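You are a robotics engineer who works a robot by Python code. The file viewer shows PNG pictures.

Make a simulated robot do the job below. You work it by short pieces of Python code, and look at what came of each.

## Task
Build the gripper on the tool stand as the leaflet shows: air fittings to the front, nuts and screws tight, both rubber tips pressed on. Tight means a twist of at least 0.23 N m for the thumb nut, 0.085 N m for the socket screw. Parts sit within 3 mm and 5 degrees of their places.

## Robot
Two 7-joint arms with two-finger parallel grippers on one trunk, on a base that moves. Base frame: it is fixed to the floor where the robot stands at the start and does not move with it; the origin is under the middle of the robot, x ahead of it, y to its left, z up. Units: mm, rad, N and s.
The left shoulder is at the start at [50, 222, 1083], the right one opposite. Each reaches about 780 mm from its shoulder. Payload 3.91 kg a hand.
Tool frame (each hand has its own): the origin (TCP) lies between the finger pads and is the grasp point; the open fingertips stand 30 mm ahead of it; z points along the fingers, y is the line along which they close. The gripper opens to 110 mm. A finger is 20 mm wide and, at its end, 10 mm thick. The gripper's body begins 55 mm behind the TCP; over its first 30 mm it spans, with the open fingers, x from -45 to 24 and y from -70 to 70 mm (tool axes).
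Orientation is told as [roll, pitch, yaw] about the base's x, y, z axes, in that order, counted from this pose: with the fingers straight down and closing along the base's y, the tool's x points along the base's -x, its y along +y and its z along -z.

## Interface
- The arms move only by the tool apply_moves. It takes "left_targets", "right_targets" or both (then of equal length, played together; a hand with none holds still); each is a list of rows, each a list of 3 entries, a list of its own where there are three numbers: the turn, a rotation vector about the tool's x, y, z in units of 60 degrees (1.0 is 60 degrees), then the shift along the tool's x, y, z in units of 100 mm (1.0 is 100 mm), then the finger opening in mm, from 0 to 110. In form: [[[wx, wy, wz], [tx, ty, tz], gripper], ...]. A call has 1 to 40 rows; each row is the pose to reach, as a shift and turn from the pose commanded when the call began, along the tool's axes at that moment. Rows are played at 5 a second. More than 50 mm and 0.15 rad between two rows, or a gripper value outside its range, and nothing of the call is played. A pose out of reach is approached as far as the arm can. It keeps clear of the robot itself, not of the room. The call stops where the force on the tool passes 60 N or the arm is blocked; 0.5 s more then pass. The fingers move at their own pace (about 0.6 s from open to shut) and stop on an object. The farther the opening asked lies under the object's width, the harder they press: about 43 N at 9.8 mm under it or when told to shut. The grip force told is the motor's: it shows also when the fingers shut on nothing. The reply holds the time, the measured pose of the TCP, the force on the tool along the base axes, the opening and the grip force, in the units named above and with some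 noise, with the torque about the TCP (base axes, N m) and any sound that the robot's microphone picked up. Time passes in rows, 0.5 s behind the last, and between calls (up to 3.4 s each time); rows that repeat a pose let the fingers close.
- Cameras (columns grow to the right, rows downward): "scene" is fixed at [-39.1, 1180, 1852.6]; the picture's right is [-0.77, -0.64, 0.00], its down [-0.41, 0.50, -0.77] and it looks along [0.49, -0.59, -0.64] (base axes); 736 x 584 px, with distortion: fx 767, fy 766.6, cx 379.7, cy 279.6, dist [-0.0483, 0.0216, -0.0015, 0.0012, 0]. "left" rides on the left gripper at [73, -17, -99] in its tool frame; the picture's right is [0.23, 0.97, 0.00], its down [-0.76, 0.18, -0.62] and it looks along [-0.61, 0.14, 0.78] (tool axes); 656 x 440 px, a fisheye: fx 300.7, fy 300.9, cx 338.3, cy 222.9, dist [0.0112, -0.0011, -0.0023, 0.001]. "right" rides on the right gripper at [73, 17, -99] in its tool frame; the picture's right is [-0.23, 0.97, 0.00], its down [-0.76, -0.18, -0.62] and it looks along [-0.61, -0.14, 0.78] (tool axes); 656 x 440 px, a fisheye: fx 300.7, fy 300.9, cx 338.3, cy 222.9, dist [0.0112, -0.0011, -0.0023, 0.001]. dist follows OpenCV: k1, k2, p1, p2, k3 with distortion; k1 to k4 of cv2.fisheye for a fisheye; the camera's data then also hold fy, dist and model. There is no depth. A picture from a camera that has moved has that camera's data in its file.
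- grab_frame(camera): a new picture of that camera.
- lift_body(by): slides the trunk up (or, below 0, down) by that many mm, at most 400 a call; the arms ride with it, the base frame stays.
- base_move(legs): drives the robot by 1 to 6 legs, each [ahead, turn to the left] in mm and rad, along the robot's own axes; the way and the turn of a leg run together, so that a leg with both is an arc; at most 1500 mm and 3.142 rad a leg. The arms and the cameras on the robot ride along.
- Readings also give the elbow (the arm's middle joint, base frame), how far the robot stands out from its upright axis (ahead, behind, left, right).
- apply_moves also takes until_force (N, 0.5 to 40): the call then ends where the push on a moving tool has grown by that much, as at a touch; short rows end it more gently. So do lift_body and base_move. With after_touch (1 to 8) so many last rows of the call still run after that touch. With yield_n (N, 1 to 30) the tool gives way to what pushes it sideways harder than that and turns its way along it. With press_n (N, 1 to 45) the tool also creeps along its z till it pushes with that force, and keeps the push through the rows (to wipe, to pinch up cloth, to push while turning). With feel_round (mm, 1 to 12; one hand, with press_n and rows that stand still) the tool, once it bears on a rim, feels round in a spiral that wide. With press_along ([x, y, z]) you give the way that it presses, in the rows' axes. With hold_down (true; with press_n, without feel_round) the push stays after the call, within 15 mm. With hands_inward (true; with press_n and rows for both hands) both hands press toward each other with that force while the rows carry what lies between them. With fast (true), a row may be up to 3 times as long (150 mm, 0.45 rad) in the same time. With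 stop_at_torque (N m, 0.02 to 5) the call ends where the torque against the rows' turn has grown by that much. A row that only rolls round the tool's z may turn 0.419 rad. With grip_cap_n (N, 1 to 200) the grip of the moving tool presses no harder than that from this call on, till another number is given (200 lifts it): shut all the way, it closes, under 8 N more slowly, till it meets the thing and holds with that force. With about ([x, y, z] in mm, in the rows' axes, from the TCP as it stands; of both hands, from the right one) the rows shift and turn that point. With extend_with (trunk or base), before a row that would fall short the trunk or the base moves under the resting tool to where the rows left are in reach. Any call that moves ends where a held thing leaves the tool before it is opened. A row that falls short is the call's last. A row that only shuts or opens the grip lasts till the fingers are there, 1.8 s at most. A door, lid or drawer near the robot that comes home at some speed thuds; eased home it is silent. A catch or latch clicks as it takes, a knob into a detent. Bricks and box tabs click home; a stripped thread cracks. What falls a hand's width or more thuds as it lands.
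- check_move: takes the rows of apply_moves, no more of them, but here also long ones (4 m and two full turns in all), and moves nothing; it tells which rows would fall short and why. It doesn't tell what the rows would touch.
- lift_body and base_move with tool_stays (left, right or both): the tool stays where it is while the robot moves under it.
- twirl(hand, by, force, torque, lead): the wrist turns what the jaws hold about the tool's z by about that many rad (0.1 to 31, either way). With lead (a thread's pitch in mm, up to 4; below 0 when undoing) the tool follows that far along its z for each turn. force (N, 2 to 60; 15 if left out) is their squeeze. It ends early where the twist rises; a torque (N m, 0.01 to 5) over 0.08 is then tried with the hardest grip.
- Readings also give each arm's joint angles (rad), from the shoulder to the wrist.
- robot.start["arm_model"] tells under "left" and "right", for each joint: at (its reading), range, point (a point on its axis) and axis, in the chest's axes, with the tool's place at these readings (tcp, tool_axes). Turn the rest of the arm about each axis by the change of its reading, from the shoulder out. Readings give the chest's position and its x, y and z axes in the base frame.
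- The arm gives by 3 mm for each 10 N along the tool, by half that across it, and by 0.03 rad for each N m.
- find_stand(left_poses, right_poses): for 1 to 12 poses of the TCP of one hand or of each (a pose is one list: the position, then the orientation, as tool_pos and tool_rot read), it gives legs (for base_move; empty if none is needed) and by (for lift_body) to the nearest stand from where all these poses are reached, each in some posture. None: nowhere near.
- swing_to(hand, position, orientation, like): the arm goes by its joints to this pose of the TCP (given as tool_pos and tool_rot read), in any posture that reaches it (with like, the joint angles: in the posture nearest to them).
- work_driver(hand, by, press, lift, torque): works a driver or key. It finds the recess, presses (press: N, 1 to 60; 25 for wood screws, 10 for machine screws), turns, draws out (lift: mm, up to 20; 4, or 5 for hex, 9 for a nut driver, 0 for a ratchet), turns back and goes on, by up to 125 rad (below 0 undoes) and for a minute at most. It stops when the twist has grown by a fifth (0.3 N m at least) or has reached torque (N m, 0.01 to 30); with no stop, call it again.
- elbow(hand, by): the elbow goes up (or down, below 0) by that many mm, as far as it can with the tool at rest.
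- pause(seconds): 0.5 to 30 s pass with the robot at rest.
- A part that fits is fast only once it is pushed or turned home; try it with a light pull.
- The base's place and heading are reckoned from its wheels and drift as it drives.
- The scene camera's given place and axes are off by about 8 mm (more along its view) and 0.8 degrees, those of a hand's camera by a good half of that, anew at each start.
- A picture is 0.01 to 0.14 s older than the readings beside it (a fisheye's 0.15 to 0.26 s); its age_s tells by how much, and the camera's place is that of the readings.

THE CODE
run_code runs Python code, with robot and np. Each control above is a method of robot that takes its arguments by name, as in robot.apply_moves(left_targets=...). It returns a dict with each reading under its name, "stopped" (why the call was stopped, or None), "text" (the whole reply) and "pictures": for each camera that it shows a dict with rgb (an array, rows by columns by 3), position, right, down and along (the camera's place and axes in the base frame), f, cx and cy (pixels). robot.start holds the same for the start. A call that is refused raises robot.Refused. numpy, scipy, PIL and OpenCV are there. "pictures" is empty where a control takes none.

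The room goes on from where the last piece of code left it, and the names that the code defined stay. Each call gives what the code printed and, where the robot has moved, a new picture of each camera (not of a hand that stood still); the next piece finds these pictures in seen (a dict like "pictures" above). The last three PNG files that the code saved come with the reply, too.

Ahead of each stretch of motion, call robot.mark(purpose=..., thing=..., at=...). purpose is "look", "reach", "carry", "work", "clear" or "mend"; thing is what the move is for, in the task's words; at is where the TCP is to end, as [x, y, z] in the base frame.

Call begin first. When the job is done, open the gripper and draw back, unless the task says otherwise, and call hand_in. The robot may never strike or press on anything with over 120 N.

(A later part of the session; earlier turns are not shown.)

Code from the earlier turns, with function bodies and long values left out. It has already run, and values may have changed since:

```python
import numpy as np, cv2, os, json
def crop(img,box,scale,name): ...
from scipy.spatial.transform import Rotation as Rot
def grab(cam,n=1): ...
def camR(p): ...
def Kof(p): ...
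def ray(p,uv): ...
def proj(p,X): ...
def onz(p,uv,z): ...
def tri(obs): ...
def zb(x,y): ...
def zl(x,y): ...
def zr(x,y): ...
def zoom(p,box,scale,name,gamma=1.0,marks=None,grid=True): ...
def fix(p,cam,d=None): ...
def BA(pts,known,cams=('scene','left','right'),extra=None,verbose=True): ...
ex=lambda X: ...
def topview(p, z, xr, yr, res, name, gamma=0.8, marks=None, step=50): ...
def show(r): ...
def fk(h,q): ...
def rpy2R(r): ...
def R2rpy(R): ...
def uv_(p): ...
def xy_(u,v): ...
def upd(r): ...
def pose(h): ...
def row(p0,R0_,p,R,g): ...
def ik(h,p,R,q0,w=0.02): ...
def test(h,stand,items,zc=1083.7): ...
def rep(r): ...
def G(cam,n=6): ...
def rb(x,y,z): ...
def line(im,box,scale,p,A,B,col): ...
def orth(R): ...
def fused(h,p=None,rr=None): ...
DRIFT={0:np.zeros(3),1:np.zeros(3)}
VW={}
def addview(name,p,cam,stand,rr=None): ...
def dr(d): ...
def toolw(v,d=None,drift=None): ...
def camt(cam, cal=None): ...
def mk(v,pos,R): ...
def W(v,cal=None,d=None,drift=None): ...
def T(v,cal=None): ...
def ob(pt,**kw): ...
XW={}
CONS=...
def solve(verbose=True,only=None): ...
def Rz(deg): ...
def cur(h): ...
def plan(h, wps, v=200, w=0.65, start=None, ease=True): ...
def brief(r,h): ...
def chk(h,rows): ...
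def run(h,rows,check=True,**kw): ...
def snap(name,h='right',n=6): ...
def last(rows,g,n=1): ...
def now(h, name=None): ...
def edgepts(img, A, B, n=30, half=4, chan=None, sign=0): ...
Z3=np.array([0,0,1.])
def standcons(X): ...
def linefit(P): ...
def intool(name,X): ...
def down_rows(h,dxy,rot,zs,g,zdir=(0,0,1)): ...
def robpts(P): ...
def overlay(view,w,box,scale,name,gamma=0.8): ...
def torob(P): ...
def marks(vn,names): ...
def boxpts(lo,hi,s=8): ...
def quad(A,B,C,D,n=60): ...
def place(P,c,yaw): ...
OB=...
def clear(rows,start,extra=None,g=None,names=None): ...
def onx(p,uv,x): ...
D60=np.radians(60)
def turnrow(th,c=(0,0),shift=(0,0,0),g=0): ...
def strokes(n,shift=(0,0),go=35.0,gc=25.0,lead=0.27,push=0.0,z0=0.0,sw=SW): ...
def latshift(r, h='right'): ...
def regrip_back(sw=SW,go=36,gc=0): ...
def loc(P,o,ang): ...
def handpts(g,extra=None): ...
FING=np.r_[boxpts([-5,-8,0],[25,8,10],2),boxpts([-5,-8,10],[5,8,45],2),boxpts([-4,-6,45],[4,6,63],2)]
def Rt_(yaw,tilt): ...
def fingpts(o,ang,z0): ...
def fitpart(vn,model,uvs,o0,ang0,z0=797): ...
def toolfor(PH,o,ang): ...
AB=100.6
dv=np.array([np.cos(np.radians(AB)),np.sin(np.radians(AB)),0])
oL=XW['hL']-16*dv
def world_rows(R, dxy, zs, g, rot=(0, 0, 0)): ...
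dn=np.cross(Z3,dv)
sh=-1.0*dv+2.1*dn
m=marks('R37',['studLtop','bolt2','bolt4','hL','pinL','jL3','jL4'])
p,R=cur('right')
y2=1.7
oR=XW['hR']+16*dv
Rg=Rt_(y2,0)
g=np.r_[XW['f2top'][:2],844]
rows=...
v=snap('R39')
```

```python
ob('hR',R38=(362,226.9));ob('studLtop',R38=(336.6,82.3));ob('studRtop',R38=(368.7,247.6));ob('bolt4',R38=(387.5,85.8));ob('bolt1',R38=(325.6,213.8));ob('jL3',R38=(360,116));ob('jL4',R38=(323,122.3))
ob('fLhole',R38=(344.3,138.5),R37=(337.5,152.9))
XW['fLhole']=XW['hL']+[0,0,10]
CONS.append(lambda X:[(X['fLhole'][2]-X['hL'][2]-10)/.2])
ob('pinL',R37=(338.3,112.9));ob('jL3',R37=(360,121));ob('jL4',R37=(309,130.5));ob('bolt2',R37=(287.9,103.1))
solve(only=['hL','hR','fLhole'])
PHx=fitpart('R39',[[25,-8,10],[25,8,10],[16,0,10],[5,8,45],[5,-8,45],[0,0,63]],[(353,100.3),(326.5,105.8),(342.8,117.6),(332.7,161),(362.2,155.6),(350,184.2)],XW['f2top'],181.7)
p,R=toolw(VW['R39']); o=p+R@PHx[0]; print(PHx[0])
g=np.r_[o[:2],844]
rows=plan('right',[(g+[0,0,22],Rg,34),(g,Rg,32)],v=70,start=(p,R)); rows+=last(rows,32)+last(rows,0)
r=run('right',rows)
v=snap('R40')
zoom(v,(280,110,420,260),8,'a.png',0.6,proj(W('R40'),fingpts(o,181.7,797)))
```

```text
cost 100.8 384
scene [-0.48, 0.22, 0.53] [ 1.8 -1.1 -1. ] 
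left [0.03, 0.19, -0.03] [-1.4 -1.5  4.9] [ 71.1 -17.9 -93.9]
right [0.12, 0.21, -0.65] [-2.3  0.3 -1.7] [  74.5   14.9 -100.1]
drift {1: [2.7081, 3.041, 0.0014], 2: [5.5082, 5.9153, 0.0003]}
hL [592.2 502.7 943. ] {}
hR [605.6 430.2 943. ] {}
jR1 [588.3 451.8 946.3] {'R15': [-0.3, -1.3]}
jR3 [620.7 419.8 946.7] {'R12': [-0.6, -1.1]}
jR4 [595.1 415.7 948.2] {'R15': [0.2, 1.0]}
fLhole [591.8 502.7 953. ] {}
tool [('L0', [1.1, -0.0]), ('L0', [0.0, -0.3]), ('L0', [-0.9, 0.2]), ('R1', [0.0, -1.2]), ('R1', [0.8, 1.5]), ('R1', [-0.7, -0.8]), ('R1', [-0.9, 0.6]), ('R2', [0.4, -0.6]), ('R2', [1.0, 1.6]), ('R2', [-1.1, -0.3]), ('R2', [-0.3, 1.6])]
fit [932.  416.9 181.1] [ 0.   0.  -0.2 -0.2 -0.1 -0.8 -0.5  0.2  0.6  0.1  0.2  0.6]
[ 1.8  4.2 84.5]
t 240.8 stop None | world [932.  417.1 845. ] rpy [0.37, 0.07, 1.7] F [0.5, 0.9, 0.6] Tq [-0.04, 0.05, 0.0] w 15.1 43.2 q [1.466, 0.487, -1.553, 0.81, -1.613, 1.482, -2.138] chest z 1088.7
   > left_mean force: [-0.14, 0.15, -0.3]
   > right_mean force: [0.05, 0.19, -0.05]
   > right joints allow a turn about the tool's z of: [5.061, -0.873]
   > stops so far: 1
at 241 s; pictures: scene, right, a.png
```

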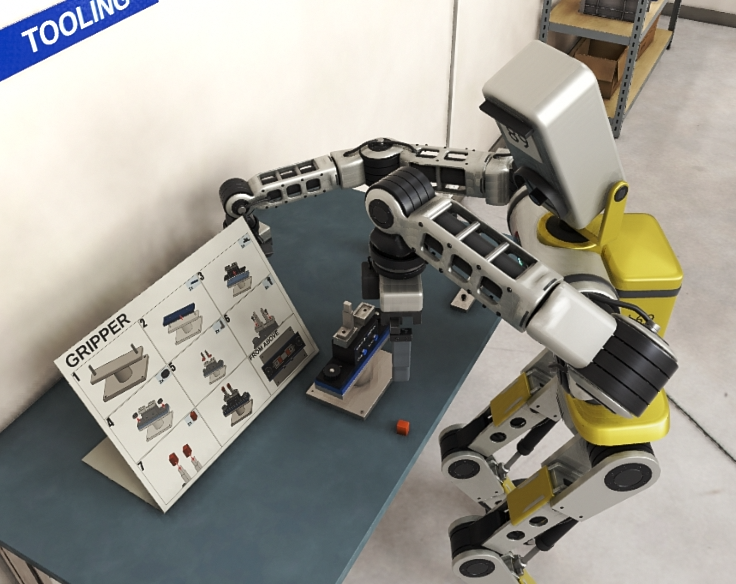

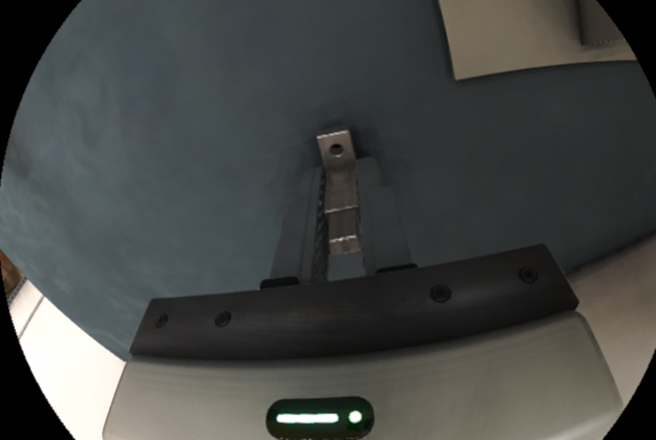

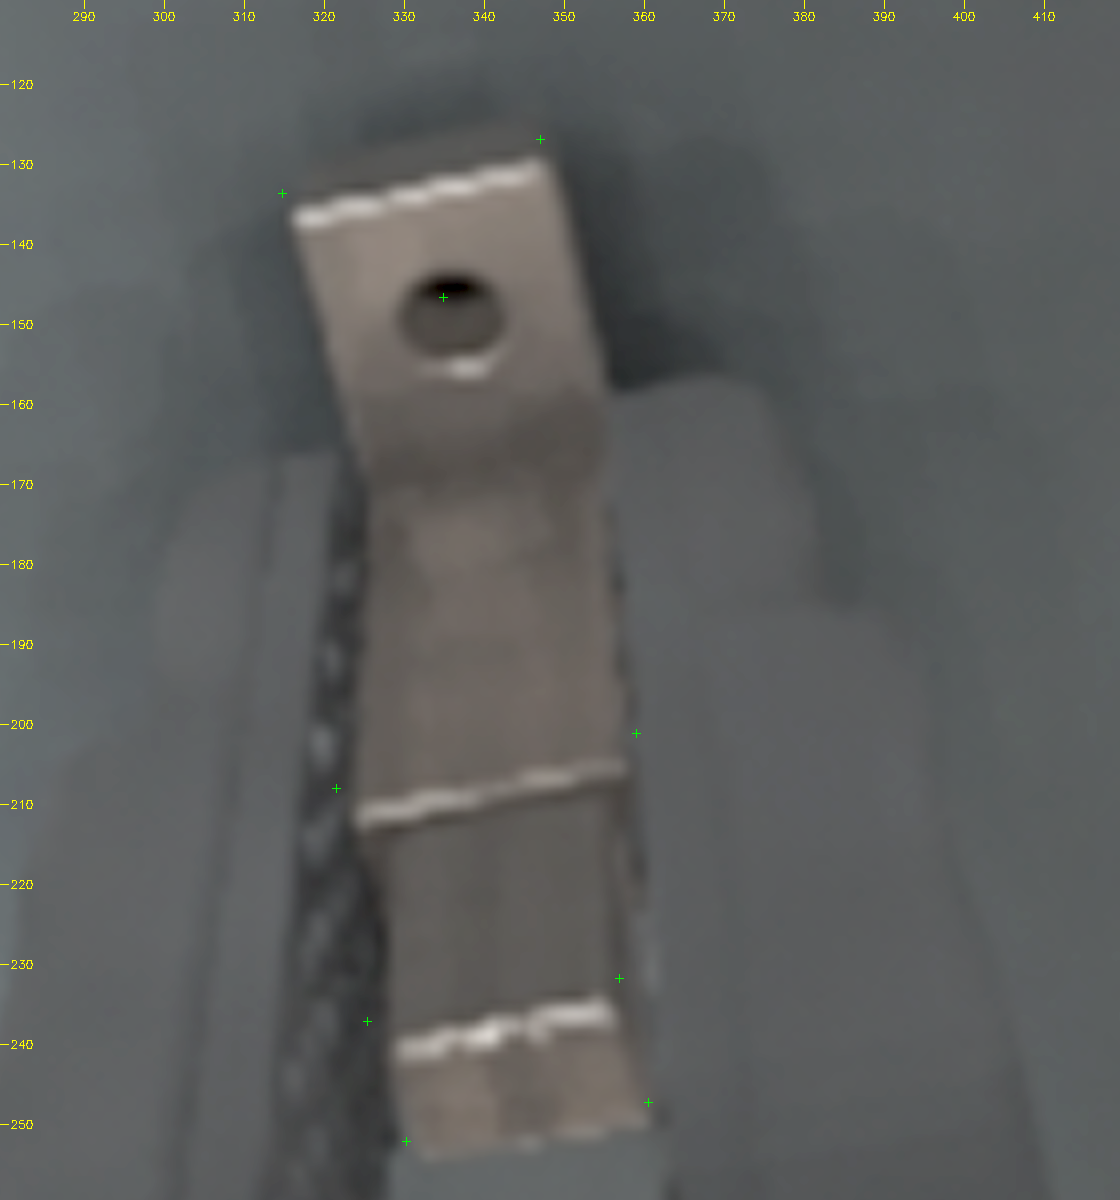

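```python
PH=fitpart('R40',[[25,-8,10],[25,8,10],[16,0,10],[5,8,45],[5,-8,45],[0,0,63]],[(348.3,129.2),(315.7,135.7),(336.1,149.4),(323.5,210.7),(358.3,204.3),(344.3,244.6)],o,181.7)
print(PH[0],PH[1].round(3).tolist())
oR=XW['hR']+16*dv
tg,Rg=toolfor(PH,oR+[0,0,10],AB-180); print(tg,np.degrees(R2rpy(Rg)))
p,R=toolw(VW['R40']); OB.pop('f2',None); held=FING@PH[1].T+PH[0]
rows=plan('right',[(p+[0,-16,45],Rz(3),0),([810,325,975],Rz(28),0),([665,385,1025],Rz(78),0),(tg+[1,-4,16],Rg,0),(tg,Rg,0)],v=190,start=(p,R))
clear(rows,(p,R),held,15)
robot.mark(purpose='carry',thing='gripper finger',at=(tg-[0,0,10]).tolist())
r=run('right',rows)
v=snap('R41',n=10)
m=marks('R41',['studRtop','bolt1','bolt3','bolt2','bolt4','hR','jR3','jR4','leafcorner'])
zoom(v,(250,10,440,200),6.5,'a.png',0.7,m)
```

```text
fit [933.4 416.9 181.3] [-0.2  0.3  0.2  0.3 -0.3 -0.3 -1.  -0.2  1.5 -0.3 -0.2  0.4]
[-2.2 -0.5 47.6] [[1.0, 0.007, 0.002], [0.007, -1.0, 0.006], [0.002, -0.006, -1.0]]
[ 602.9  443.8 1000.6] [  0.4   0.1 101. ]
clearance 18 {'leaflet': (28, 0), 'key': (117, 5), 'stand': (62, 17), 'body': (8, 17), 'nuts': (56, 17), 'fL': (29, 17)}
t 244.9 stop None | world [ 603.6  445.5 1002.7] rpy [0.62, 0.16, 101.08] F [-0.4, 0.2, -1.0] Tq [0.01, 0.04, -0.01] w 15.1 43.7 q [1.735, 0.386, -1.401, 1.845, -1.347, 1.749, -2.704] chest z 1087.2
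   > right joints allow a turn about the tool's z of: [6.283, -0.175]
   > stops so far: 1
R41 {'studRtop': [321.4, 48.3], 'bolt1': [382.2, 38.8], 'bolt3': [275.8, 62.2], 'bolt2': [401.8, 169.0], 'bolt4': [312.9, 185.6], 'hR': [336.4, 130.4], 'jR3': [307.6, 116.0], 'jR4': [355.7, 108.0], 'leafcorner': [247.1, 112.8]}
at 245 s; pictures: scene, right, a.png
```

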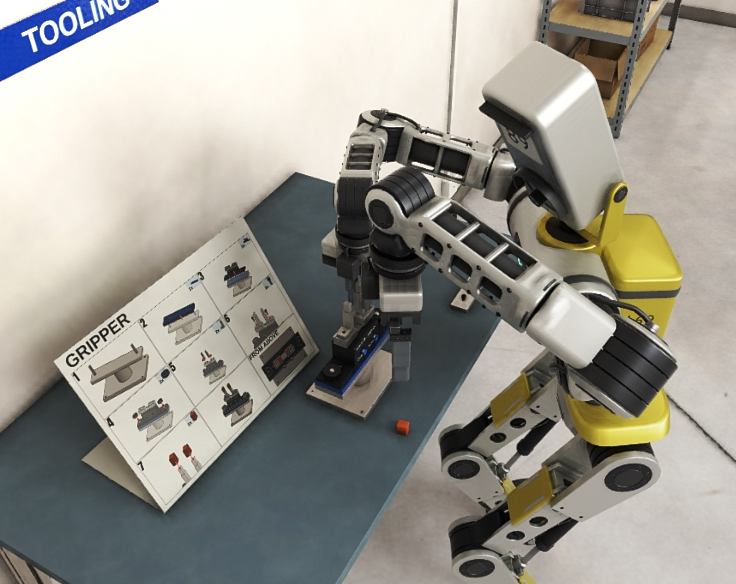

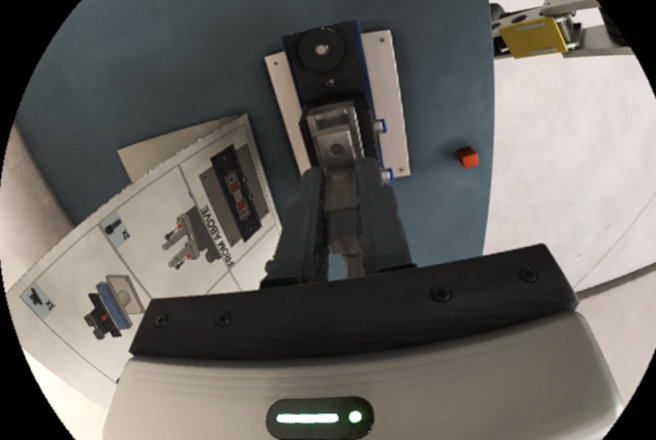

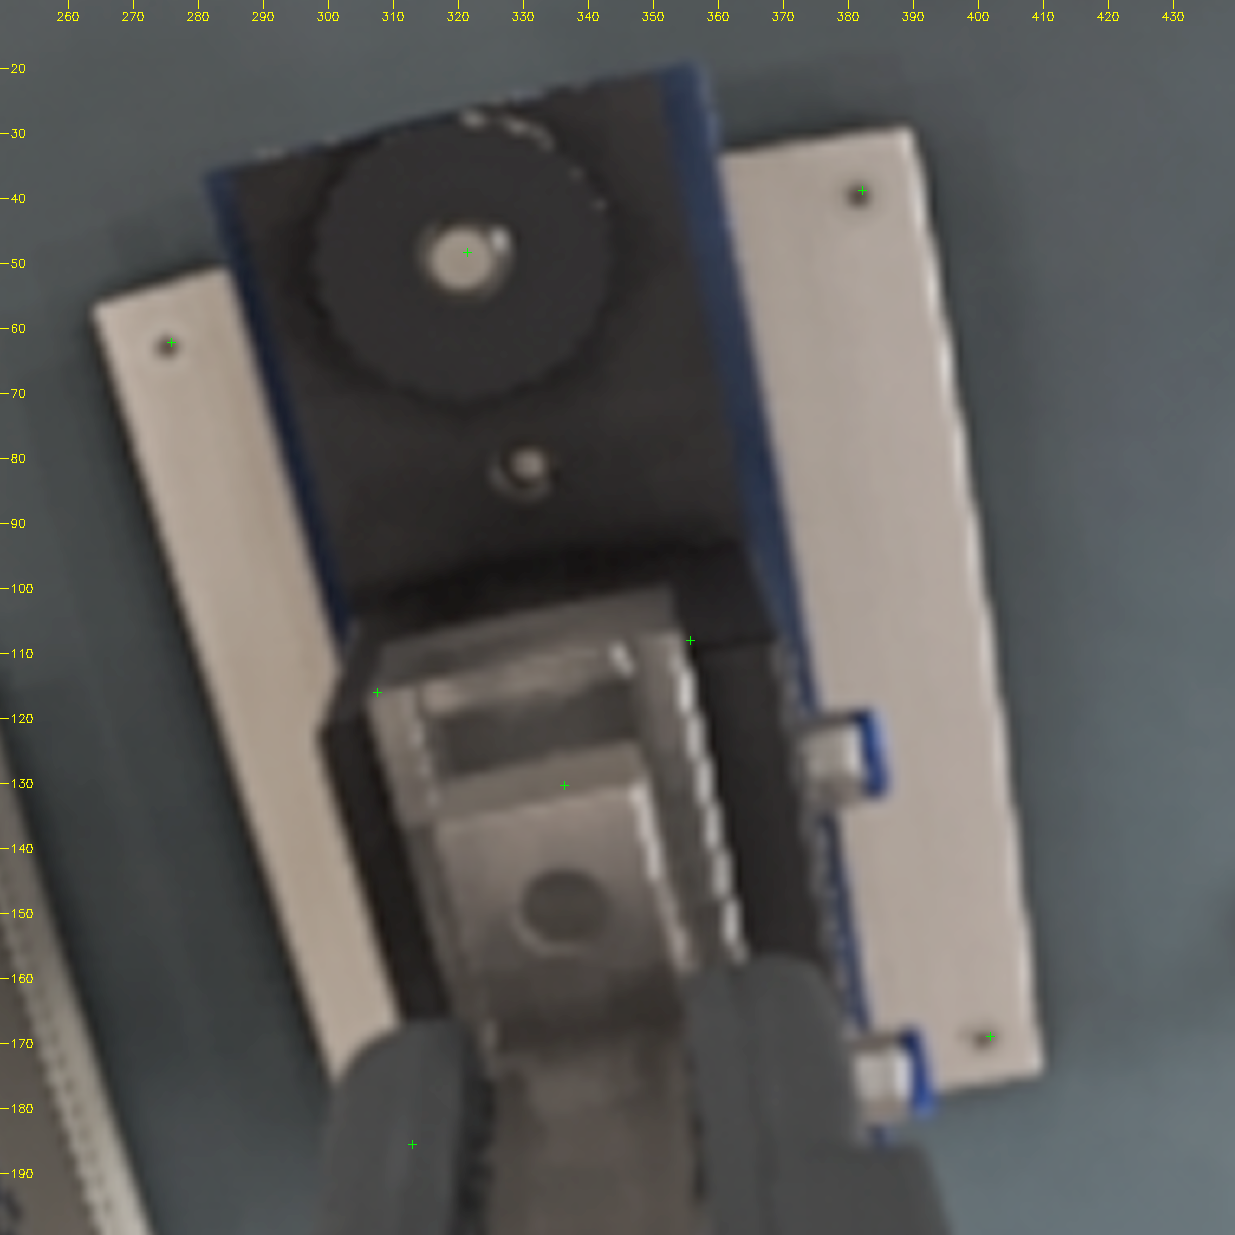

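```python
ob('studRtop',R41=(320.7,49.3));ob('bolt1',R41=(381.5,39.5));ob('bolt3',R41=(275.2,62.8));ob('bolt2',R41=(400.8,169.3));ob('jR3',R41=(305.8,115.3));ob('jR4',R41=(354.5,106.5))
CONS.append(lambda X:[(X['jR3'][2]-X['jR4'][2])/.3,(X['jR3'][2]-X['jR1'][2])/.3,(X['jR3'][2]-X['jR2'][2])/.3,(X['jR3'][2]-X['jL3'][2])/.3,(X['jR3'][2]-X['jL4'][2])/.3])
solve(only=['hL','hR','jR3','jR4'])
p,R=toolw(VW['R41']); w=W('R41'); oR=XW['hR']+16*dv
o=p+R@PH[0]; Rp=R@PH[1]; ang=np.degrees(np.arctan2(Rp[1,0],Rp[0,0])); print('part',o,ang,Rp[:,2].round(4).tolist())
AR=AB-180
print('target',oR,loc(o,oR,AR))
print('jaw corners',[loc(XW[k],oR,AR) for k in('jR1','jR2','jR3','jR4')])
zf=o[2]+10
for A,B in[((349,133),(355,156)),((319,135),(346,130))]:
    e=onz(w,edgepts(v['rgb'],A,B,12,2),zf); c,a,s_=linefit(e); print('foot edge',loc(c,oR,AR),round(a,2),round(s_,2))
for A,B in[((306.5,118),(317,163)),((355.5,111),(364,154))]:
    e=onz(w,edgepts(v['rgb'],A,B,12,2),947); c,a,s_=linefit(e); print('jaw edge',loc(c,oR,AR),round(a,2),round(s_,2))
print('hole',loc(onz(w,(336.1,149.4),zf),oR,AR))
```

```text
cost 109.4 401
scene [-0.48, 0.21, 0.54] [ 1.8 -1.2 -1.1] 
left [0.02, 0.2, -0.02] [-1.4 -1.5  4.9] [ 71.1 -17.9 -93.8]
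right [0.13, 0.22, -0.64] [-2.3  0.3 -1.8] [  74.6   15.  -100.1]
drift {1: [2.7513, 3.0526, 0.0014], 2: [5.449, 5.8563, 0.0005]}
hL [592.3 502.7 942.7] {}
hR [605.7 430.1 942.7] {}
jR1 [588.3 451.8 946.1] {'R15': [-0.1, -1.1]}
jR2 [614.2 456.7 945.8] {'R15': [1.0, 0.2]}
jR3 [621.1 419.5 946.1] {'R12': [-0.3, -1.2]}
jR4 [595.4 414.9 946.6] {}
tool [('L0', [1.1, -0.1]), ('L0', [-0.0, -0.3]), ('L0', [-1.0, 0.1]), ('R1', [-0.1, -1.2]), ('R1', [0.7, 1.6]), ('R1', [-0.9, -0.8]), ('R1', [-1.0, 0.6]), ('R2', [0.3, -0.5]), ('R2', [0.9, 1.7]), ('R2', [-1.3, -0.2]), ('R2', [-0.5, 1.7])]
part [602.6 447.4 954.9] -79.33116374298301 [0.0044, 0.0022, 1.0]
target [602.8 445.8 942.7] [ -1.6   0.1 954.9]
jaw corners [array([ -8.5, -13.1, 946.1]), array([ -8.6,  13.3, 945.8]), array([ 29.3,  13.2, 946.1]), array([ 29.1, -13. , 946.6])]
foot edge [ 15.2  -8.5 964.9] 103.1 0.11
foot edge [ 23.2  -0.2 964.9] 10.24 0.07
jaw edge [ 14.5  13.4 947. ] 100.22 0.04
jaw edge [ 13.6 -13.1 947. ] 100.7 0.11
hole [ 14.3  -0.  964.9]
at 245 s; pictures: none, as the robot has not moved
```

```python
rows=world_rows(R,-1.55*dv,[1.5,3.5,5.5]+list(np.arange(6.4,16.5,0.8)),0)
r=run('right',rows,until_force=4)
v=snap('R42',n=10)
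m=marks('R42',['studRtop','bolt1','bolt3','hR','jR3','jR4'])
zoom(v,(280,90,400,200),10,'a.png',0.7,m)
```

```text
t 248.5 stop stopped in row 15 (right hand): the force on the tool changed by as much as was asked; the commanded pose now lies on the row's line, as far along as the tool got | world [603.5 444.2 990.1] rpy [0.54, 0.15, 101.01] F [0.9, -0.4, 0.2] Tq [-0.02, -0.01, 0.02] w 15.1 42.9 q [1.712, 0.394, -1.415, 1.864, -1.372, 1.731, -2.698] chest z 1087.1
   > right joints allow a turn about the tool's z of: [6.283, -0.349]
   > stops so far: 1
   > stopped in row 15 (right hand): the force on the tool changed by as much as was asked; the commanded pose now lies on the row's line, as far along as the tool got
R42 {'studRtop': [320.3, 53.0], 'bolt1': [384.1, 41.6], 'bolt3': [273.4, 66.1], 'hR': [336.1, 141.6], 'jR3': [304.7, 125.9], 'jR4': [356.3, 116.0]}
at 248 s; pictures: scene, right, a.png
```

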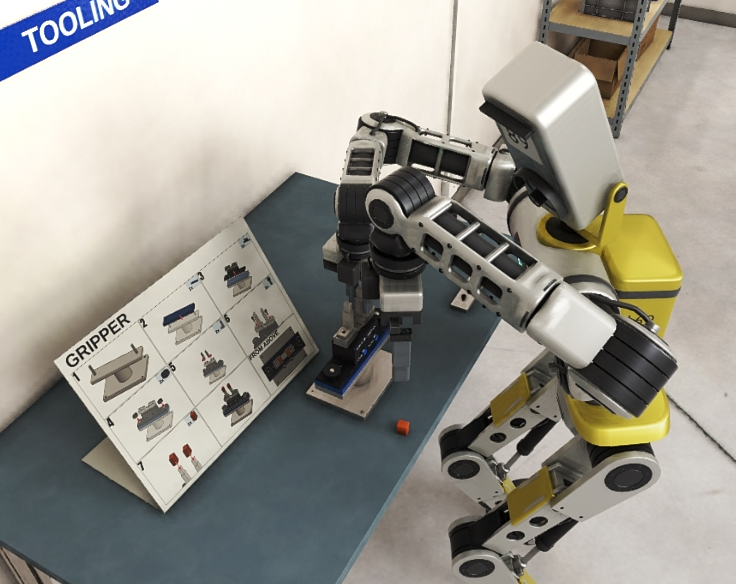

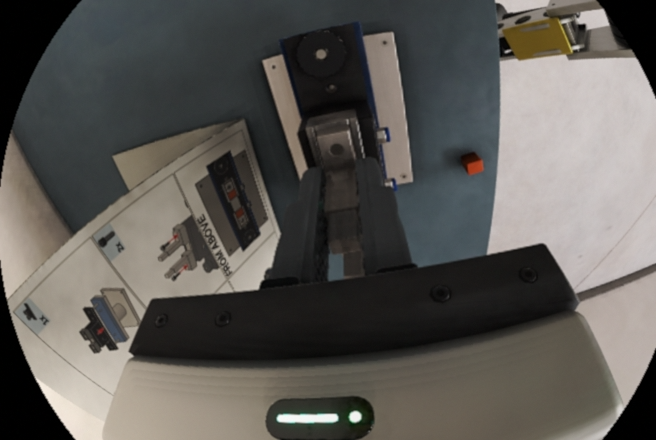

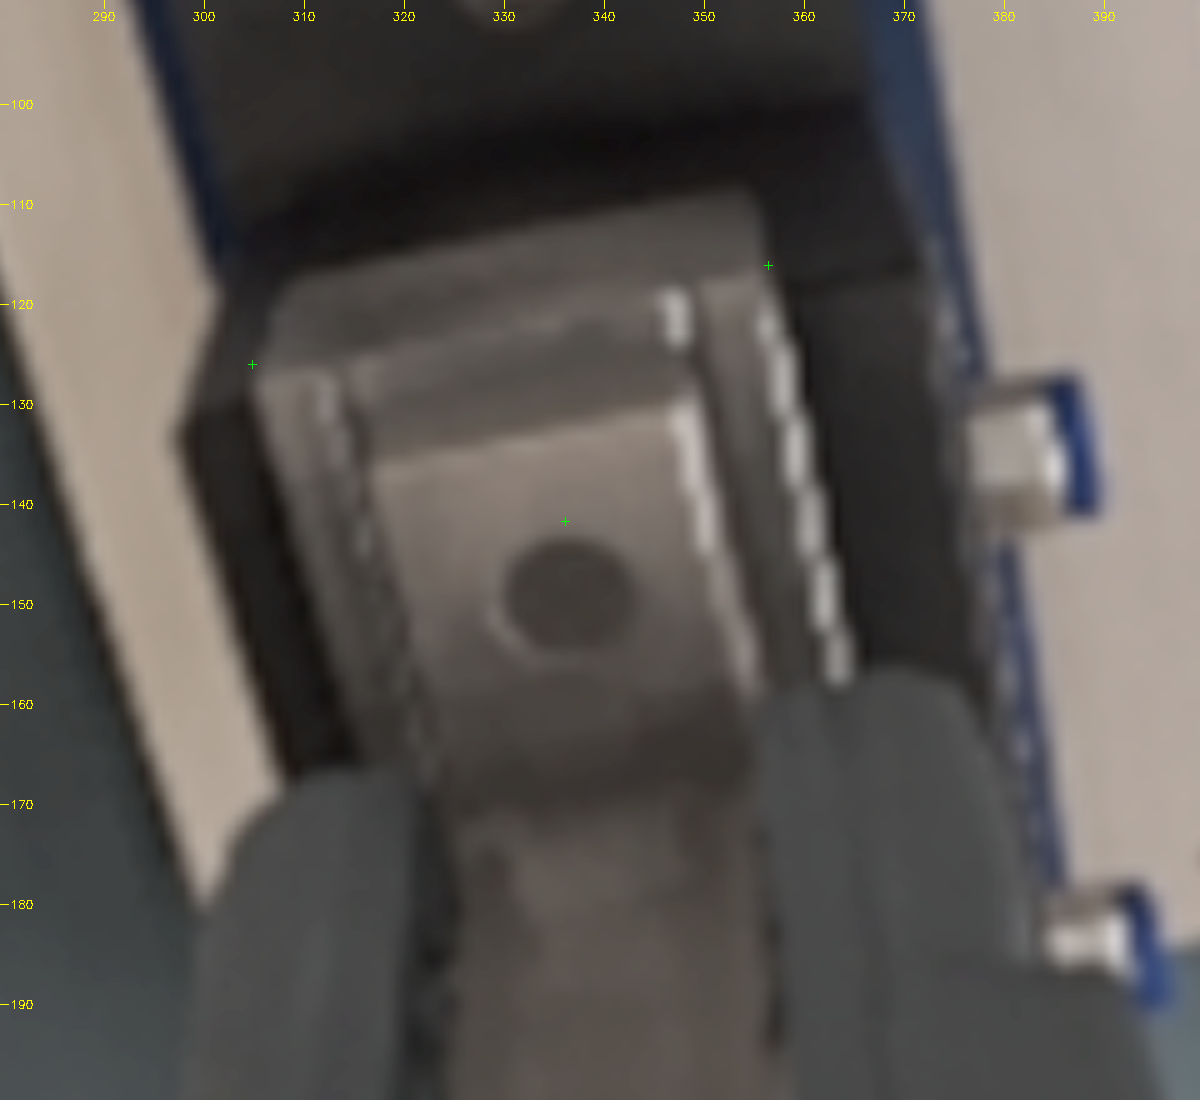

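```python
ob('studRtop',R42=(320.4,54));ob('jR3',R42=(304.7,126.8));ob('jR4',R42=(356.5,117.2))
ob('fRhole',R42=(336.3,149.4)); XW['fRhole']=XW['hR']+[0,0,10]
CONS.append(lambda X:[(X['fRhole'][2]-X['hR'][2]-10)/.2])
solve(only=['fRhole','fLhole','hR','hL'])
OB['fR']=place(FING+[0,0,943],oR,AR)
print('robot',uv_(robpts([0,0,0])))
u0,v0=uv_(robpts([0,0,0]))
for back,zc in((90,1233),(120,1233),(120,1183)):
    B=(u0-back*0.866,v0-back*0.5,29.8); print(back,zc,B)
    test('right',B,[('scrB',(79,262,843,-10)),('scrB',(79,262,843,30)),('holeR',(169,505,990,90)),('scrA',(79,212,843,-40)),('holeL',(169,588,990,-90)),('key',(299,187,940,-90)),('driveR',(169,510,1100,-90)),('driveL',(169,583,1100,-90)),('tip2',(174,45,835,-30)),('tipR',(169,526,1030,-90)),('tip1',(40,612,835,-50))],zc)
```

```text
cost 110.0 407
scene [-0.48, 0.22, 0.55] [ 1.8 -1.2 -1.1] 
left [0.01, 0.19, -0.02] [-1.3 -1.5  4.9] [ 71.1 -17.9 -93.8]
right [0.13, 0.22, -0.63] [-2.3  0.3 -1.8] [  74.6   15.  -100.2]
drift {1: [2.8018, 3.0277, 0.0014], 2: [5.4958, 5.7735, 0.0005]}
hL [592.3 502.7 942.8] {}
hR [605.7 430.1 942.8] {}
jR1 [588.3 451.8 946.1] {'R15': [-0.1, -1.1]}
jR2 [614.3 456.7 945.9] {'R15': [1.0, 0.2]}
jR3 [621.2 419.4 946.2] {'R12': [-0.3, -1.2]}
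fLhole [591.8 502.6 952.8] {}
fRhole [605.7 429.6 952.8] {}
tool [('L0', [1.1, -0.1]), ('L0', [-0.0, -0.3]), ('L0', [-1.0, 0.1]), ('R1', [-0.0, -1.1]), ('R1', [0.7, 1.7]), ('R1', [-1.0, -0.7]), ('R1', [-1.1, 0.6]), ('R2', [0.3, -0.4]), ('R2', [1.0, 1.7]), ('R2', [-1.3, -0.1]), ('R2', [-0.5, 1.7])]
robot [-168.4  374. ]
90 1233 (np.float64(-246.2985083031403), np.float64(329.02488174921905), 29.8)
scrB       e=0.0 0.00 [0.87, 1.1, -1.67, 2.28, -2.31, 1.27, -1.13] elbow [ 166.1 -477.9 1132.5] d 282
scrB       e=0.0 0.00 [0.97, 1.09, -1.78, 2.28, -2.3, 1.23, -1.8] elbow [ 175.2 -477.  1141.4] d 282
holeR      e=0.0 0.00 [1.38, 0.39, -1.5, 1.61, -1.74, 1.58, -2.98] elbow [ 328.4 -316.5 1182.1] d 435
scrA       e=0.0 0.00 [0.73, 1.29, -1.59, 2.33, -2.35, 1.18, -0.71] elbow [ 118.6 -502.1 1156.1] d 268
holeL      e=0.0 0.00 [1.26, 0.07, -1.26, 1.22, -1.97, 1.71, 0.02] elbow [ 335.4 -223.9 1146.3] d 503
key        e=0.0 0.00 [1.03, 1.29, -1.27, 1.75, -1.75, 1.39, -0.59] elbow [ 140.7 -502.4 1185.8] d 406
driveR     e=0.0 0.00 [1.5, 0.35, -1.3, 1.58, -1.63, 1.82, 0.17] elbow [ 336.2 -305.1 1219.5] d 440
driveL     e=0.0 0.00 [1.55, 0.1, -1.33, 1.24, -1.67, 1.79, 0.08] elbow [ 348.1 -232.3 1230.3] d 500
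tip2       e=0.0 0.00 [1.01, 1.68, -1.86, 1.97, -1.92, 0.78, -1.67] elbow [  36.2 -520.2 1234.9] d 357
tipR       e=0.0 0.00 [1.6, 0.32, -1.65, 1.54, -1.55, 1.5, 0.16] elbow [ 338.5 -297.6 1238.6] d 449
tip1       e=0.0 0.00 [1.24, -0.16, -1.89, 1.14, -1.78, 1.2, -0.35] elbow [ 323.  -156.6 1132.1] d 514
120 1233 (np.float64(-272.2785083031403), np.float64(314.02488174921905), 29.8)
scrB       e=0.0 0.00 [0.92, 1.06, -1.65, 2.19, -2.23, 1.26, -1.2] elbow [ 179.1 -471.7 1132.5] d 304
scrB       e=0.0 0.00 [1.01, 1.05, -1.75, 2.19, -2.22, 1.22, -1.86] elbow [ 187.4 -470.9 1142. ] d 304
holeR      e=5.7 0.03 [1.58, 0.34, -1.76, 1.5, -1.57, 1.38, -3.0] elbow [ 337.2 -302.7 1232.2] d 455
scrA       e=0.0 0.00 [1.01, 1.23, -1.81, 2.25, -2.25, 1.14, -0.72] elbow [ 147.2 -496.1 1165.9] d 289
holeL      e=0.0 0.00 [1.38, 0.03, -1.43, 1.03, -1.81, 1.59, -0.07] elbow [ 343.2 -210.6 1179.2] d 530
key        e=0.0 0.00 [1.21, 1.2, -1.45, 1.62, -1.71, 1.37, -0.62] elbow [ 168.3 -492.9 1191.4] d 432
driveR     e=0.0 0.00 [1.6, 0.32, -1.42, 1.44, -1.57, 1.73, 0.07] elbow [ 338.7 -296.6 1243.3] d 467
driveL     e=0.0 0.00 [1.62, 0.05, -1.44, 1.06, -1.59, 1.71, -0.04] elbow [ 347.8 -216.8 1250.1] d 526
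tip2       e=0.0 0.00 [1.13, 1.61, -1.92, 1.9, -1.87, 0.83, -1.69] elbow [  54.2 -520.3 1223.5] d 373
tipR       e=0.0 0.00 [1.63, 0.27, -1.7, 1.38, -1.5, 1.47, 0.05] elbow [ 341.7 -282.8 1247.2] d 477
tip1       e=0.0 0.00 [1.25, -0.2, -1.91, 0.99, -1.7, 1.18, -0.48] elbow [ 321.4 -144.3 1136.8] d 534
120 1183 (np.float64(-272.2785083031403), np.float64(314.02488174921905), 29.8)
scrB       e=0.0 0.00 [1.06, 1.11, -1.65, 2.31, -2.11, 1.34, -1.18] elbow [ 179.7 -480.2 1108.3] d 274
scrB       e=0.0 0.00 [1.13, 1.11, -1.72, 2.31, -2.1, 1.31, -1.86] elbow [ 184.6 -479.7 1115.6] d 274
holeR      e=6.0 0.03 [1.59, 0.36, -1.61, 1.52, -1.57, 1.54, -3.0] elbow [ 335.9 -307.1 1187.7] d 452
scrA       e=0.0 0.00 [1.1, 1.31, -1.75, 2.37, -2.13, 1.24, -0.75] elbow [ 134.  -504.6 1136.2] d 257
holeL      e=0.0 0.00 [1.48, 0.03, -1.42, 1.05, -1.72, 1.65, -0.05] elbow [ 347.2 -212.7 1159. ] d 527
key        e=0.0 0.00 [1.33, 1.23, -1.45, 1.67, -1.66, 1.48, -0.62] elbow [ 164.1 -496.7 1157.9] d 423
driveR     e=0.0 0.00 [1.7, 0.3, -1.41, 1.39, -1.48, 1.79, 0.06] elbow [ 337.1 -291.5 1224.9] d 476
driveL     e=0.0 0.00 [1.73, 0.03, -1.44, 0.99, -1.52, 1.77, -0.07] elbow [ 344.1 -210.  1231.6] d 534
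tip2       e=0.0 0.00 [1.27, 1.73, -1.89, 2.01, -1.82, 1.0, -1.75] elbow [  22.1 -519.2 1185.3] d 347
tipR       e=0.0 0.00 [1.73, 0.27, -1.69, 1.38, -1.4, 1.53, 0.04] elbow [ 338.7 -282.3 1227.9] d 478
tip1       e=0.0 0.00 [1.38, -0.16, -1.88, 1.12, -1.63, 1.24, -0.42] elbow [ 334.  -155.5 1120.7] d 517
at 248 s; pictures: none, as the robot has not moved
```

```python
p,R=toolw(VW['R42'])
robot.mark(purpose='clear',thing='gripper finger',at=[p[0],p[1],1056])
rows=[[[0,0,0],[0,0,0],30]]+world_rows(R,(0,0),[-10,-35,-58,-66],30)
r=run('right',rows,check=False)
v=snap('R43',n=10)
robot.mark(purpose='reach',thing='socket screw',at=[566,168,843])
r=robot.base_move(legs=[[-90,0]]); brief(r,'right'); print(r['robot x, y, heading'],r['trunk travel left (down, up)'])
DRIFT[3]=DRIFT[2].copy(); STAND=3
if not r['stopped']:
    r=robot.lift_body(by=140,tool_stays='right'); brief(r,'right'); print(r['trunk travel left (down, up)'])
v=snap('R44',n=10); snap('L3','left');
```

```text
t 250.1 stop None | world [ 601.5  442.2 1055. ] rpy [0.63, 0.16, 101.03] F [0.0, 0.3, -0.4] Tq [0.03, 0.04, 0.0] w 30.0 0.1 q [1.838, 0.372, -1.346, 1.778, -1.239, 1.824, -2.716] chest z 1086.9
   > right joints allow a turn about the tool's z of: [6.283, -0.349]
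   > stops so far: 1
t 251.5 stop None | world [ 537.8  385.7 1056.1] rpy [0.5, 0.17, 101.0] F [0.2, 0.2, -0.1] Tq [0.01, -0.04, 0.01] w 30.0 0.1 q [1.84, 0.37, -1.346, 1.777, -1.239, 1.826, -2.716] chest z 1087.0
   > stops so far: 1
[229.6, 167.9, 0.711] [-329.0, 153.0]
t 254.1 stop None | world [ 537.2  385.4 1055.7] rpy [0.59, 0.12, 100.99] F [0.3, 1.0, 0.3] Tq [-0.02, -0.02, -0.01] w 30.0 0.0 q [1.604, 0.415, -1.538, 1.923, -1.517, 1.602, -2.686] chest z 1225.2
   > stops so far: 1
[-469.0, 13.0]
at 254 s; pictures: scene, right, left
```

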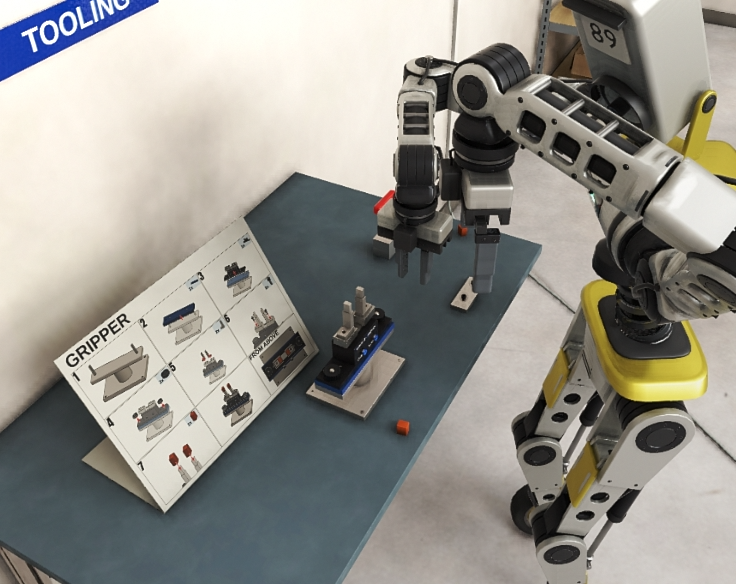

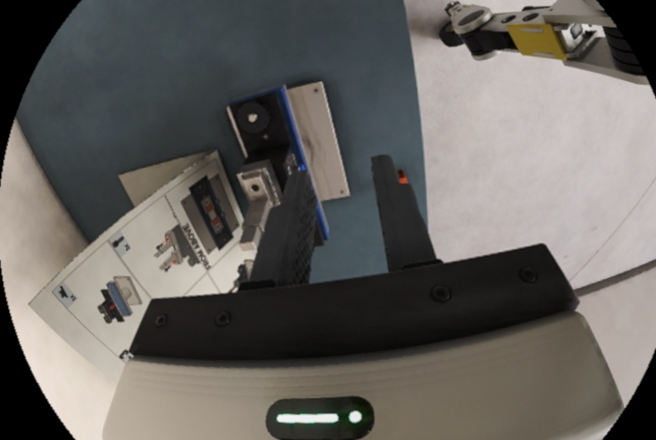

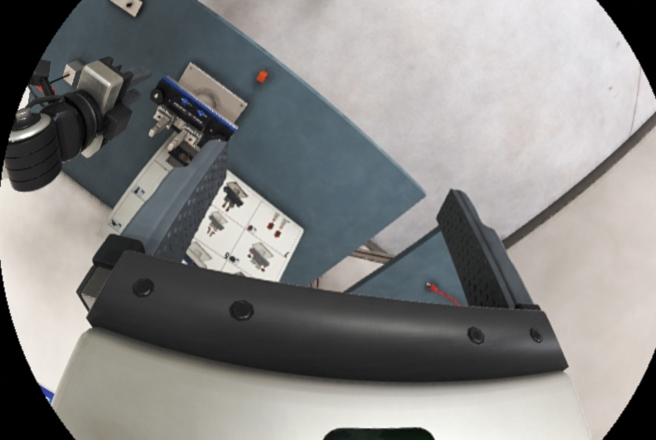

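```python
m=marks('R44',['studRtop','bolt1','bolt2','fRhole','jR3','jR4','leafcorner'])
zoom(VW['R44'],(205,70,365,230),7.5,'a.png',0.7,m)
m=marks('R43',['studRtop','bolt1','bolt3','fRhole','jR3','jR4'])
zoom(VW['R43'],(270,10,420,260),5,'b.png',0.7,m+list(proj(W('R43'),fingpts(oR,AR,942.8)))+list(proj(W('R43'),fingpts(oL,AB,942.8))))
S2=G('scene'); zoom(S2,(295,275,420,425),8,'c.png',0.7)
```

```text
R44 {'studRtop': [253.4, 116.1], 'bolt1': [316.6, 88.8], 'bolt2': [342.5, 190.6], 'fRhole': [256.1, 185.5], 'jR3': [237.8, 171.6], 'jR4': [267.1, 165.1], 'leafcorner': [217.8, 148.7]}
R43 {'studRtop': [321.6, 47.7], 'bolt1': [373.2, 39.6], 'bolt3': [282.6, 59.7], 'fRhole': [333.1, 113.6], 'jR3': [310.5, 98.1], 'jR4': [347.5, 90.9]}
at 254 s; pictures: a.png, b.png, c.png
```

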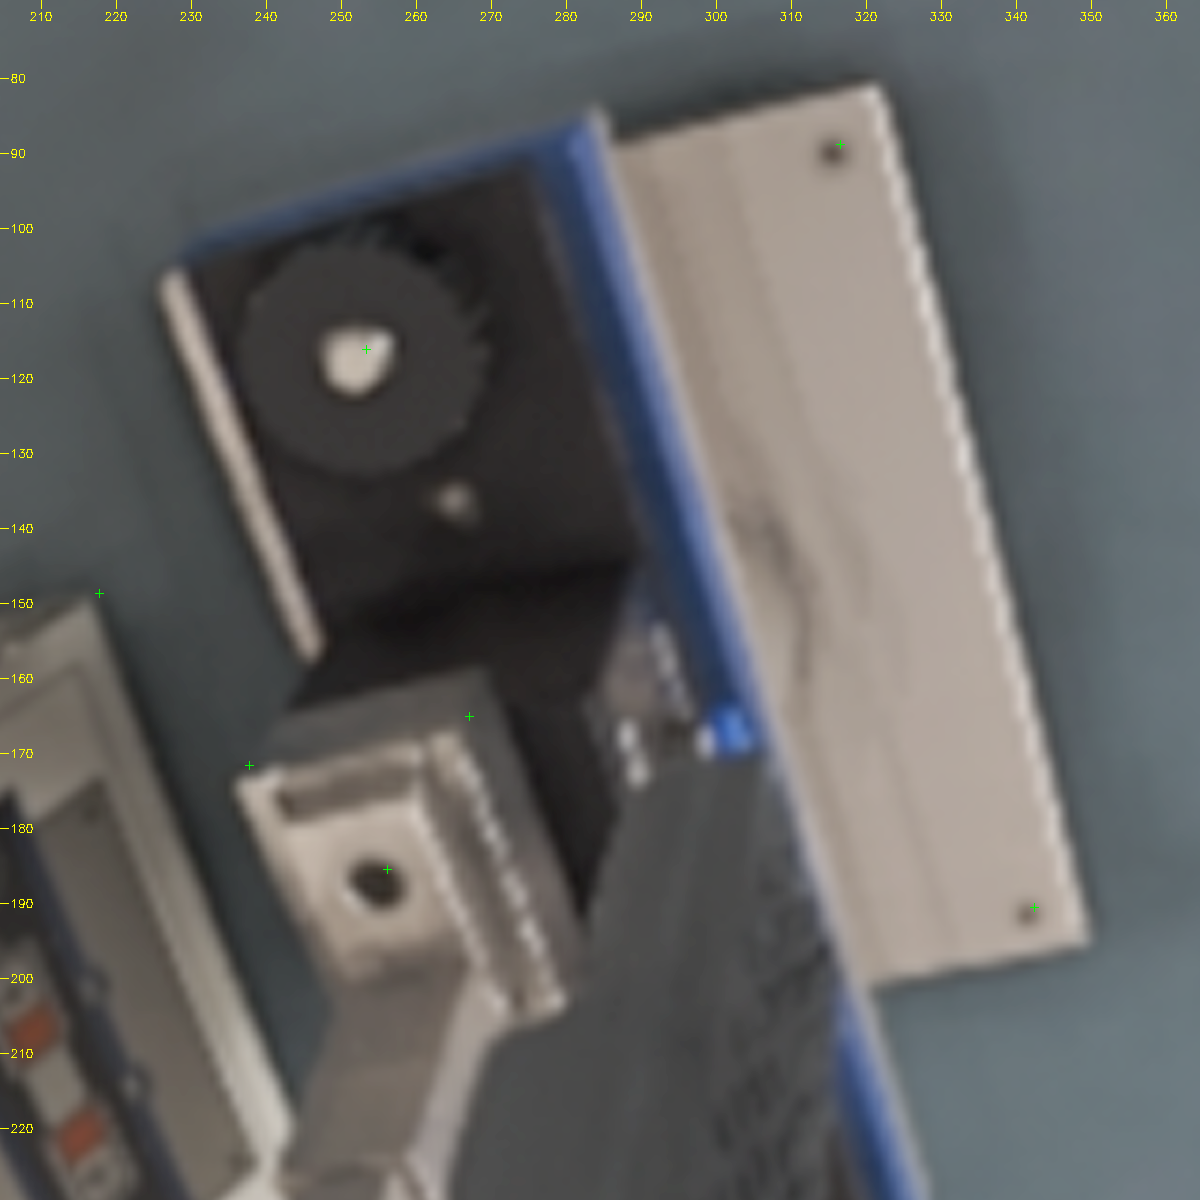

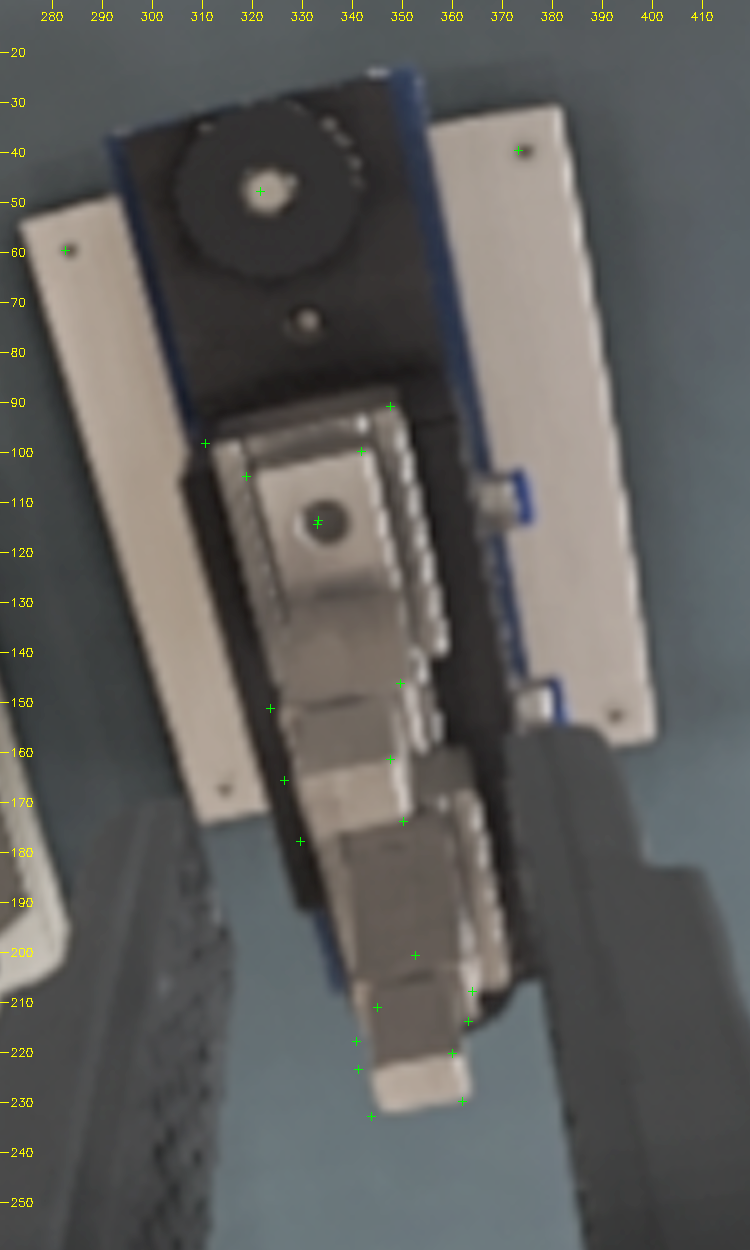

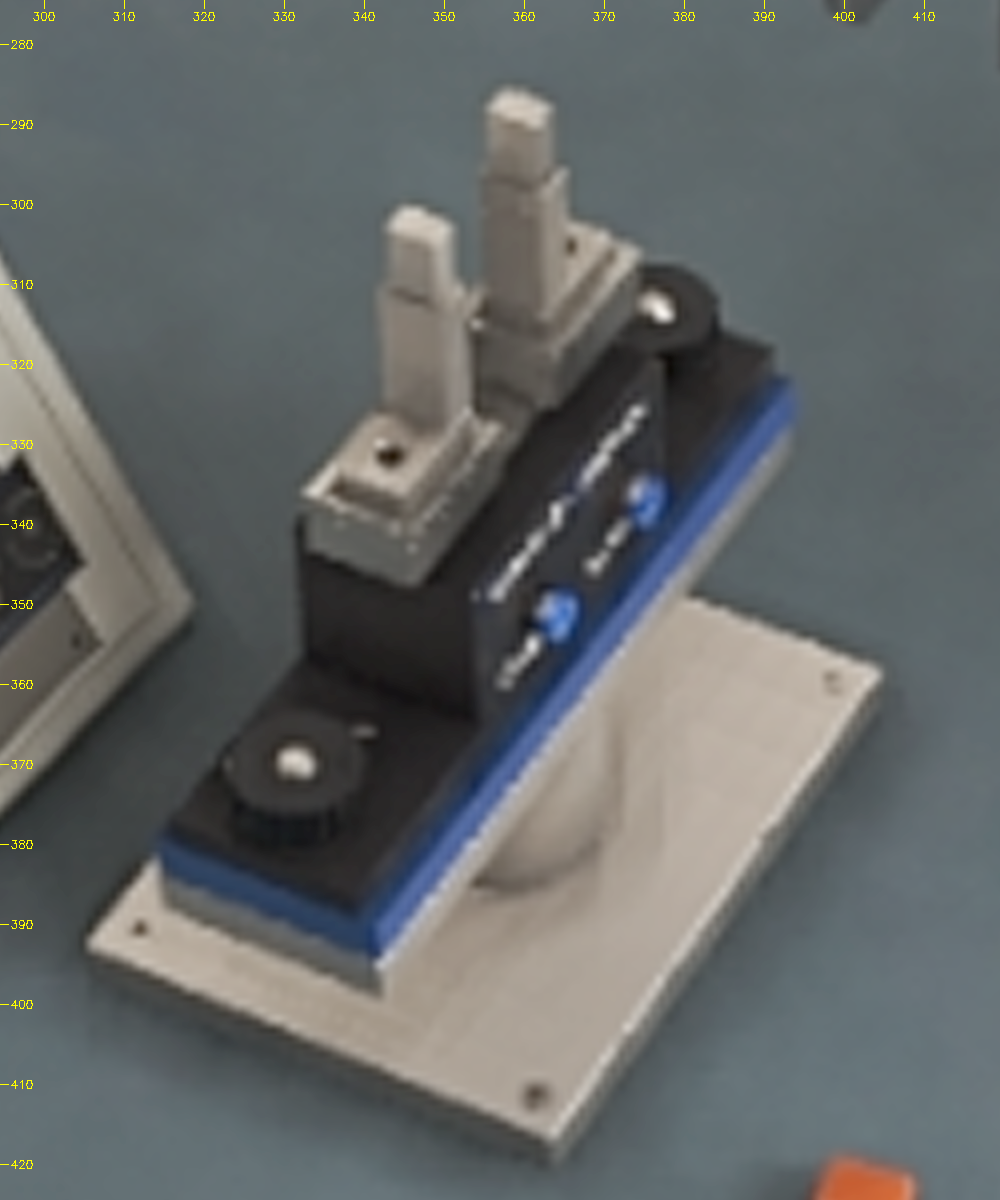

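```python
ob('studRtop',R44=(251.6,117.8),R43=(322.8,47.9));ob('bolt1',R44=(315.5,89.9),R43=(374.6,39.8));ob('bolt2',R44=(341.6,191.6),R43=(392.7,152.8));ob('fRhole',R44=(254.4,187.7),R43=(334.4,114.1))
ob('jR3',R44=(235.7,173.5),R43=(312,98));ob('jR4',R44=(265.6,166.8),R43=(349.8,91));ob('bolt3',R43=(283.4,59.5));ob('bolt4',R43=(314.5,167.4));ob('leafcorner',R44=(216.5,149.5))
ob('tenL',R43=(353.8,226.2),S0=(347,302.8));ob('tenR',R43=(340.5,169.7),S0=(359.5,288));ob('fLhole',S0=(343.3,331.2))
solve(only=['fRhole','fLhole','tenL','tenR','scAtop','scBtop'])
p,R=toolw(VW['R44']); Rg=Rz(40)
g=XW['scBtop']-Rg@np.array([-5,0,0]); g[2]=843.8
rows=plan('right',[([545,290,990],Rz(72),28),(g+[0,8,60],Rg,26),(g+[0,0,22],Rg,26)],v=170,start=(p,R))
clear(rows,(p,R)); print(chk('right',rows))
robot.mark(purpose='reach',thing='socket screw',at=g.tolist())
r=run('right',rows)
v=snap('R45',n=10)
m=marks('R45',['scAtop','scBtop','hold1','hold2','hold3','hold4'])
zoom(v,(230,100,430,250),6.5,'a.png',0.6,m)
```

```text
cost 115.5 441
scene [-0.47, 0.22, 0.54] [ 1.7 -0.8 -1.1] 
left [0.02, 0.19, -0.02] [-1.3 -1.5  4.8] [ 71.1 -17.9 -93.9]
right [0.14, 0.21, -0.64] [-2.4  0.3 -1.9] [  74.7   14.9 -100.3]
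drift {1: [2.7813, 3.0036, 0.0013], 2: [5.5364, 5.7364, 0.0005], 3: [3.6114, 4.3247, 0.0003]}
scAtop [574.3 120.8 819.4] {}
scBtop [565.  169.7 819.4] {}
jR1 [588.2 451.8 946.3] {'R15': [-0.1, -1.1]}
jR2 [614.2 456.7 946. ] {'R15': [1.0, 0.2]}
jR3 [621.1 419.4 946.3] {'R12': [-0.2, -1.1]}
jR4 [595.2 414.9 946.8] {'R24': [-0.2, -1.0]}
fLhole [591.8 502.5 953. ] {}
fRhole [605.6 429.7 953. ] {}
tenL [ 594.8  487.  1005.2] {}
tenR [ 602.5  445.9 1005.5] {}
tool [('L0', [1.0, -0.1]), ('L0', [-0.1, -0.3]), ('L0', [-1.0, 0.1]), ('R1', [0.2, -1.1]), ('R1', [0.9, 1.6]), ('R1', [-0.9, -0.7]), ('R1', [-1.0, 0.6]), ('R2', [0.5, -0.5]), ('R2', [1.2, 1.6]), ('R2', [-1.2, -0.2]), ('R2', [-0.4, 1.7])]
clearance 11 {'leaflet': (232, 2), 'key': (141, 8), 'stand': (109, 2), 'body': (84, 1), 'nuts': (99, 3), 'fL': (98, 0), 'fR': (66, 0)}
every row is in reach
t 257.2 stop None | world [561.9 166.1 865.1] rpy [0.17, -0.1, 39.84] F [-0.6, -0.6, -0.3] Tq [0.03, 0.0, -0.02] w 26.8 0.1 q [1.138, 1.122, -1.894, 2.363, -2.244, 1.237, -1.74] chest z 1227.5
   > right joints allow a turn about the tool's z of: [4.887, -1.396]
   > stops so far: 1
R45 {'scAtop': [257.3, 150.8], 'scBtop': [345.5, 172.5], 'hold1': [224.9, 104.5], 'hold2': [396.4, 147.6], 'hold3': [374.8, 198.0], 'hold4': [218.7, 160.5]}
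at 257 s; pictures: scene, right, a.png
```

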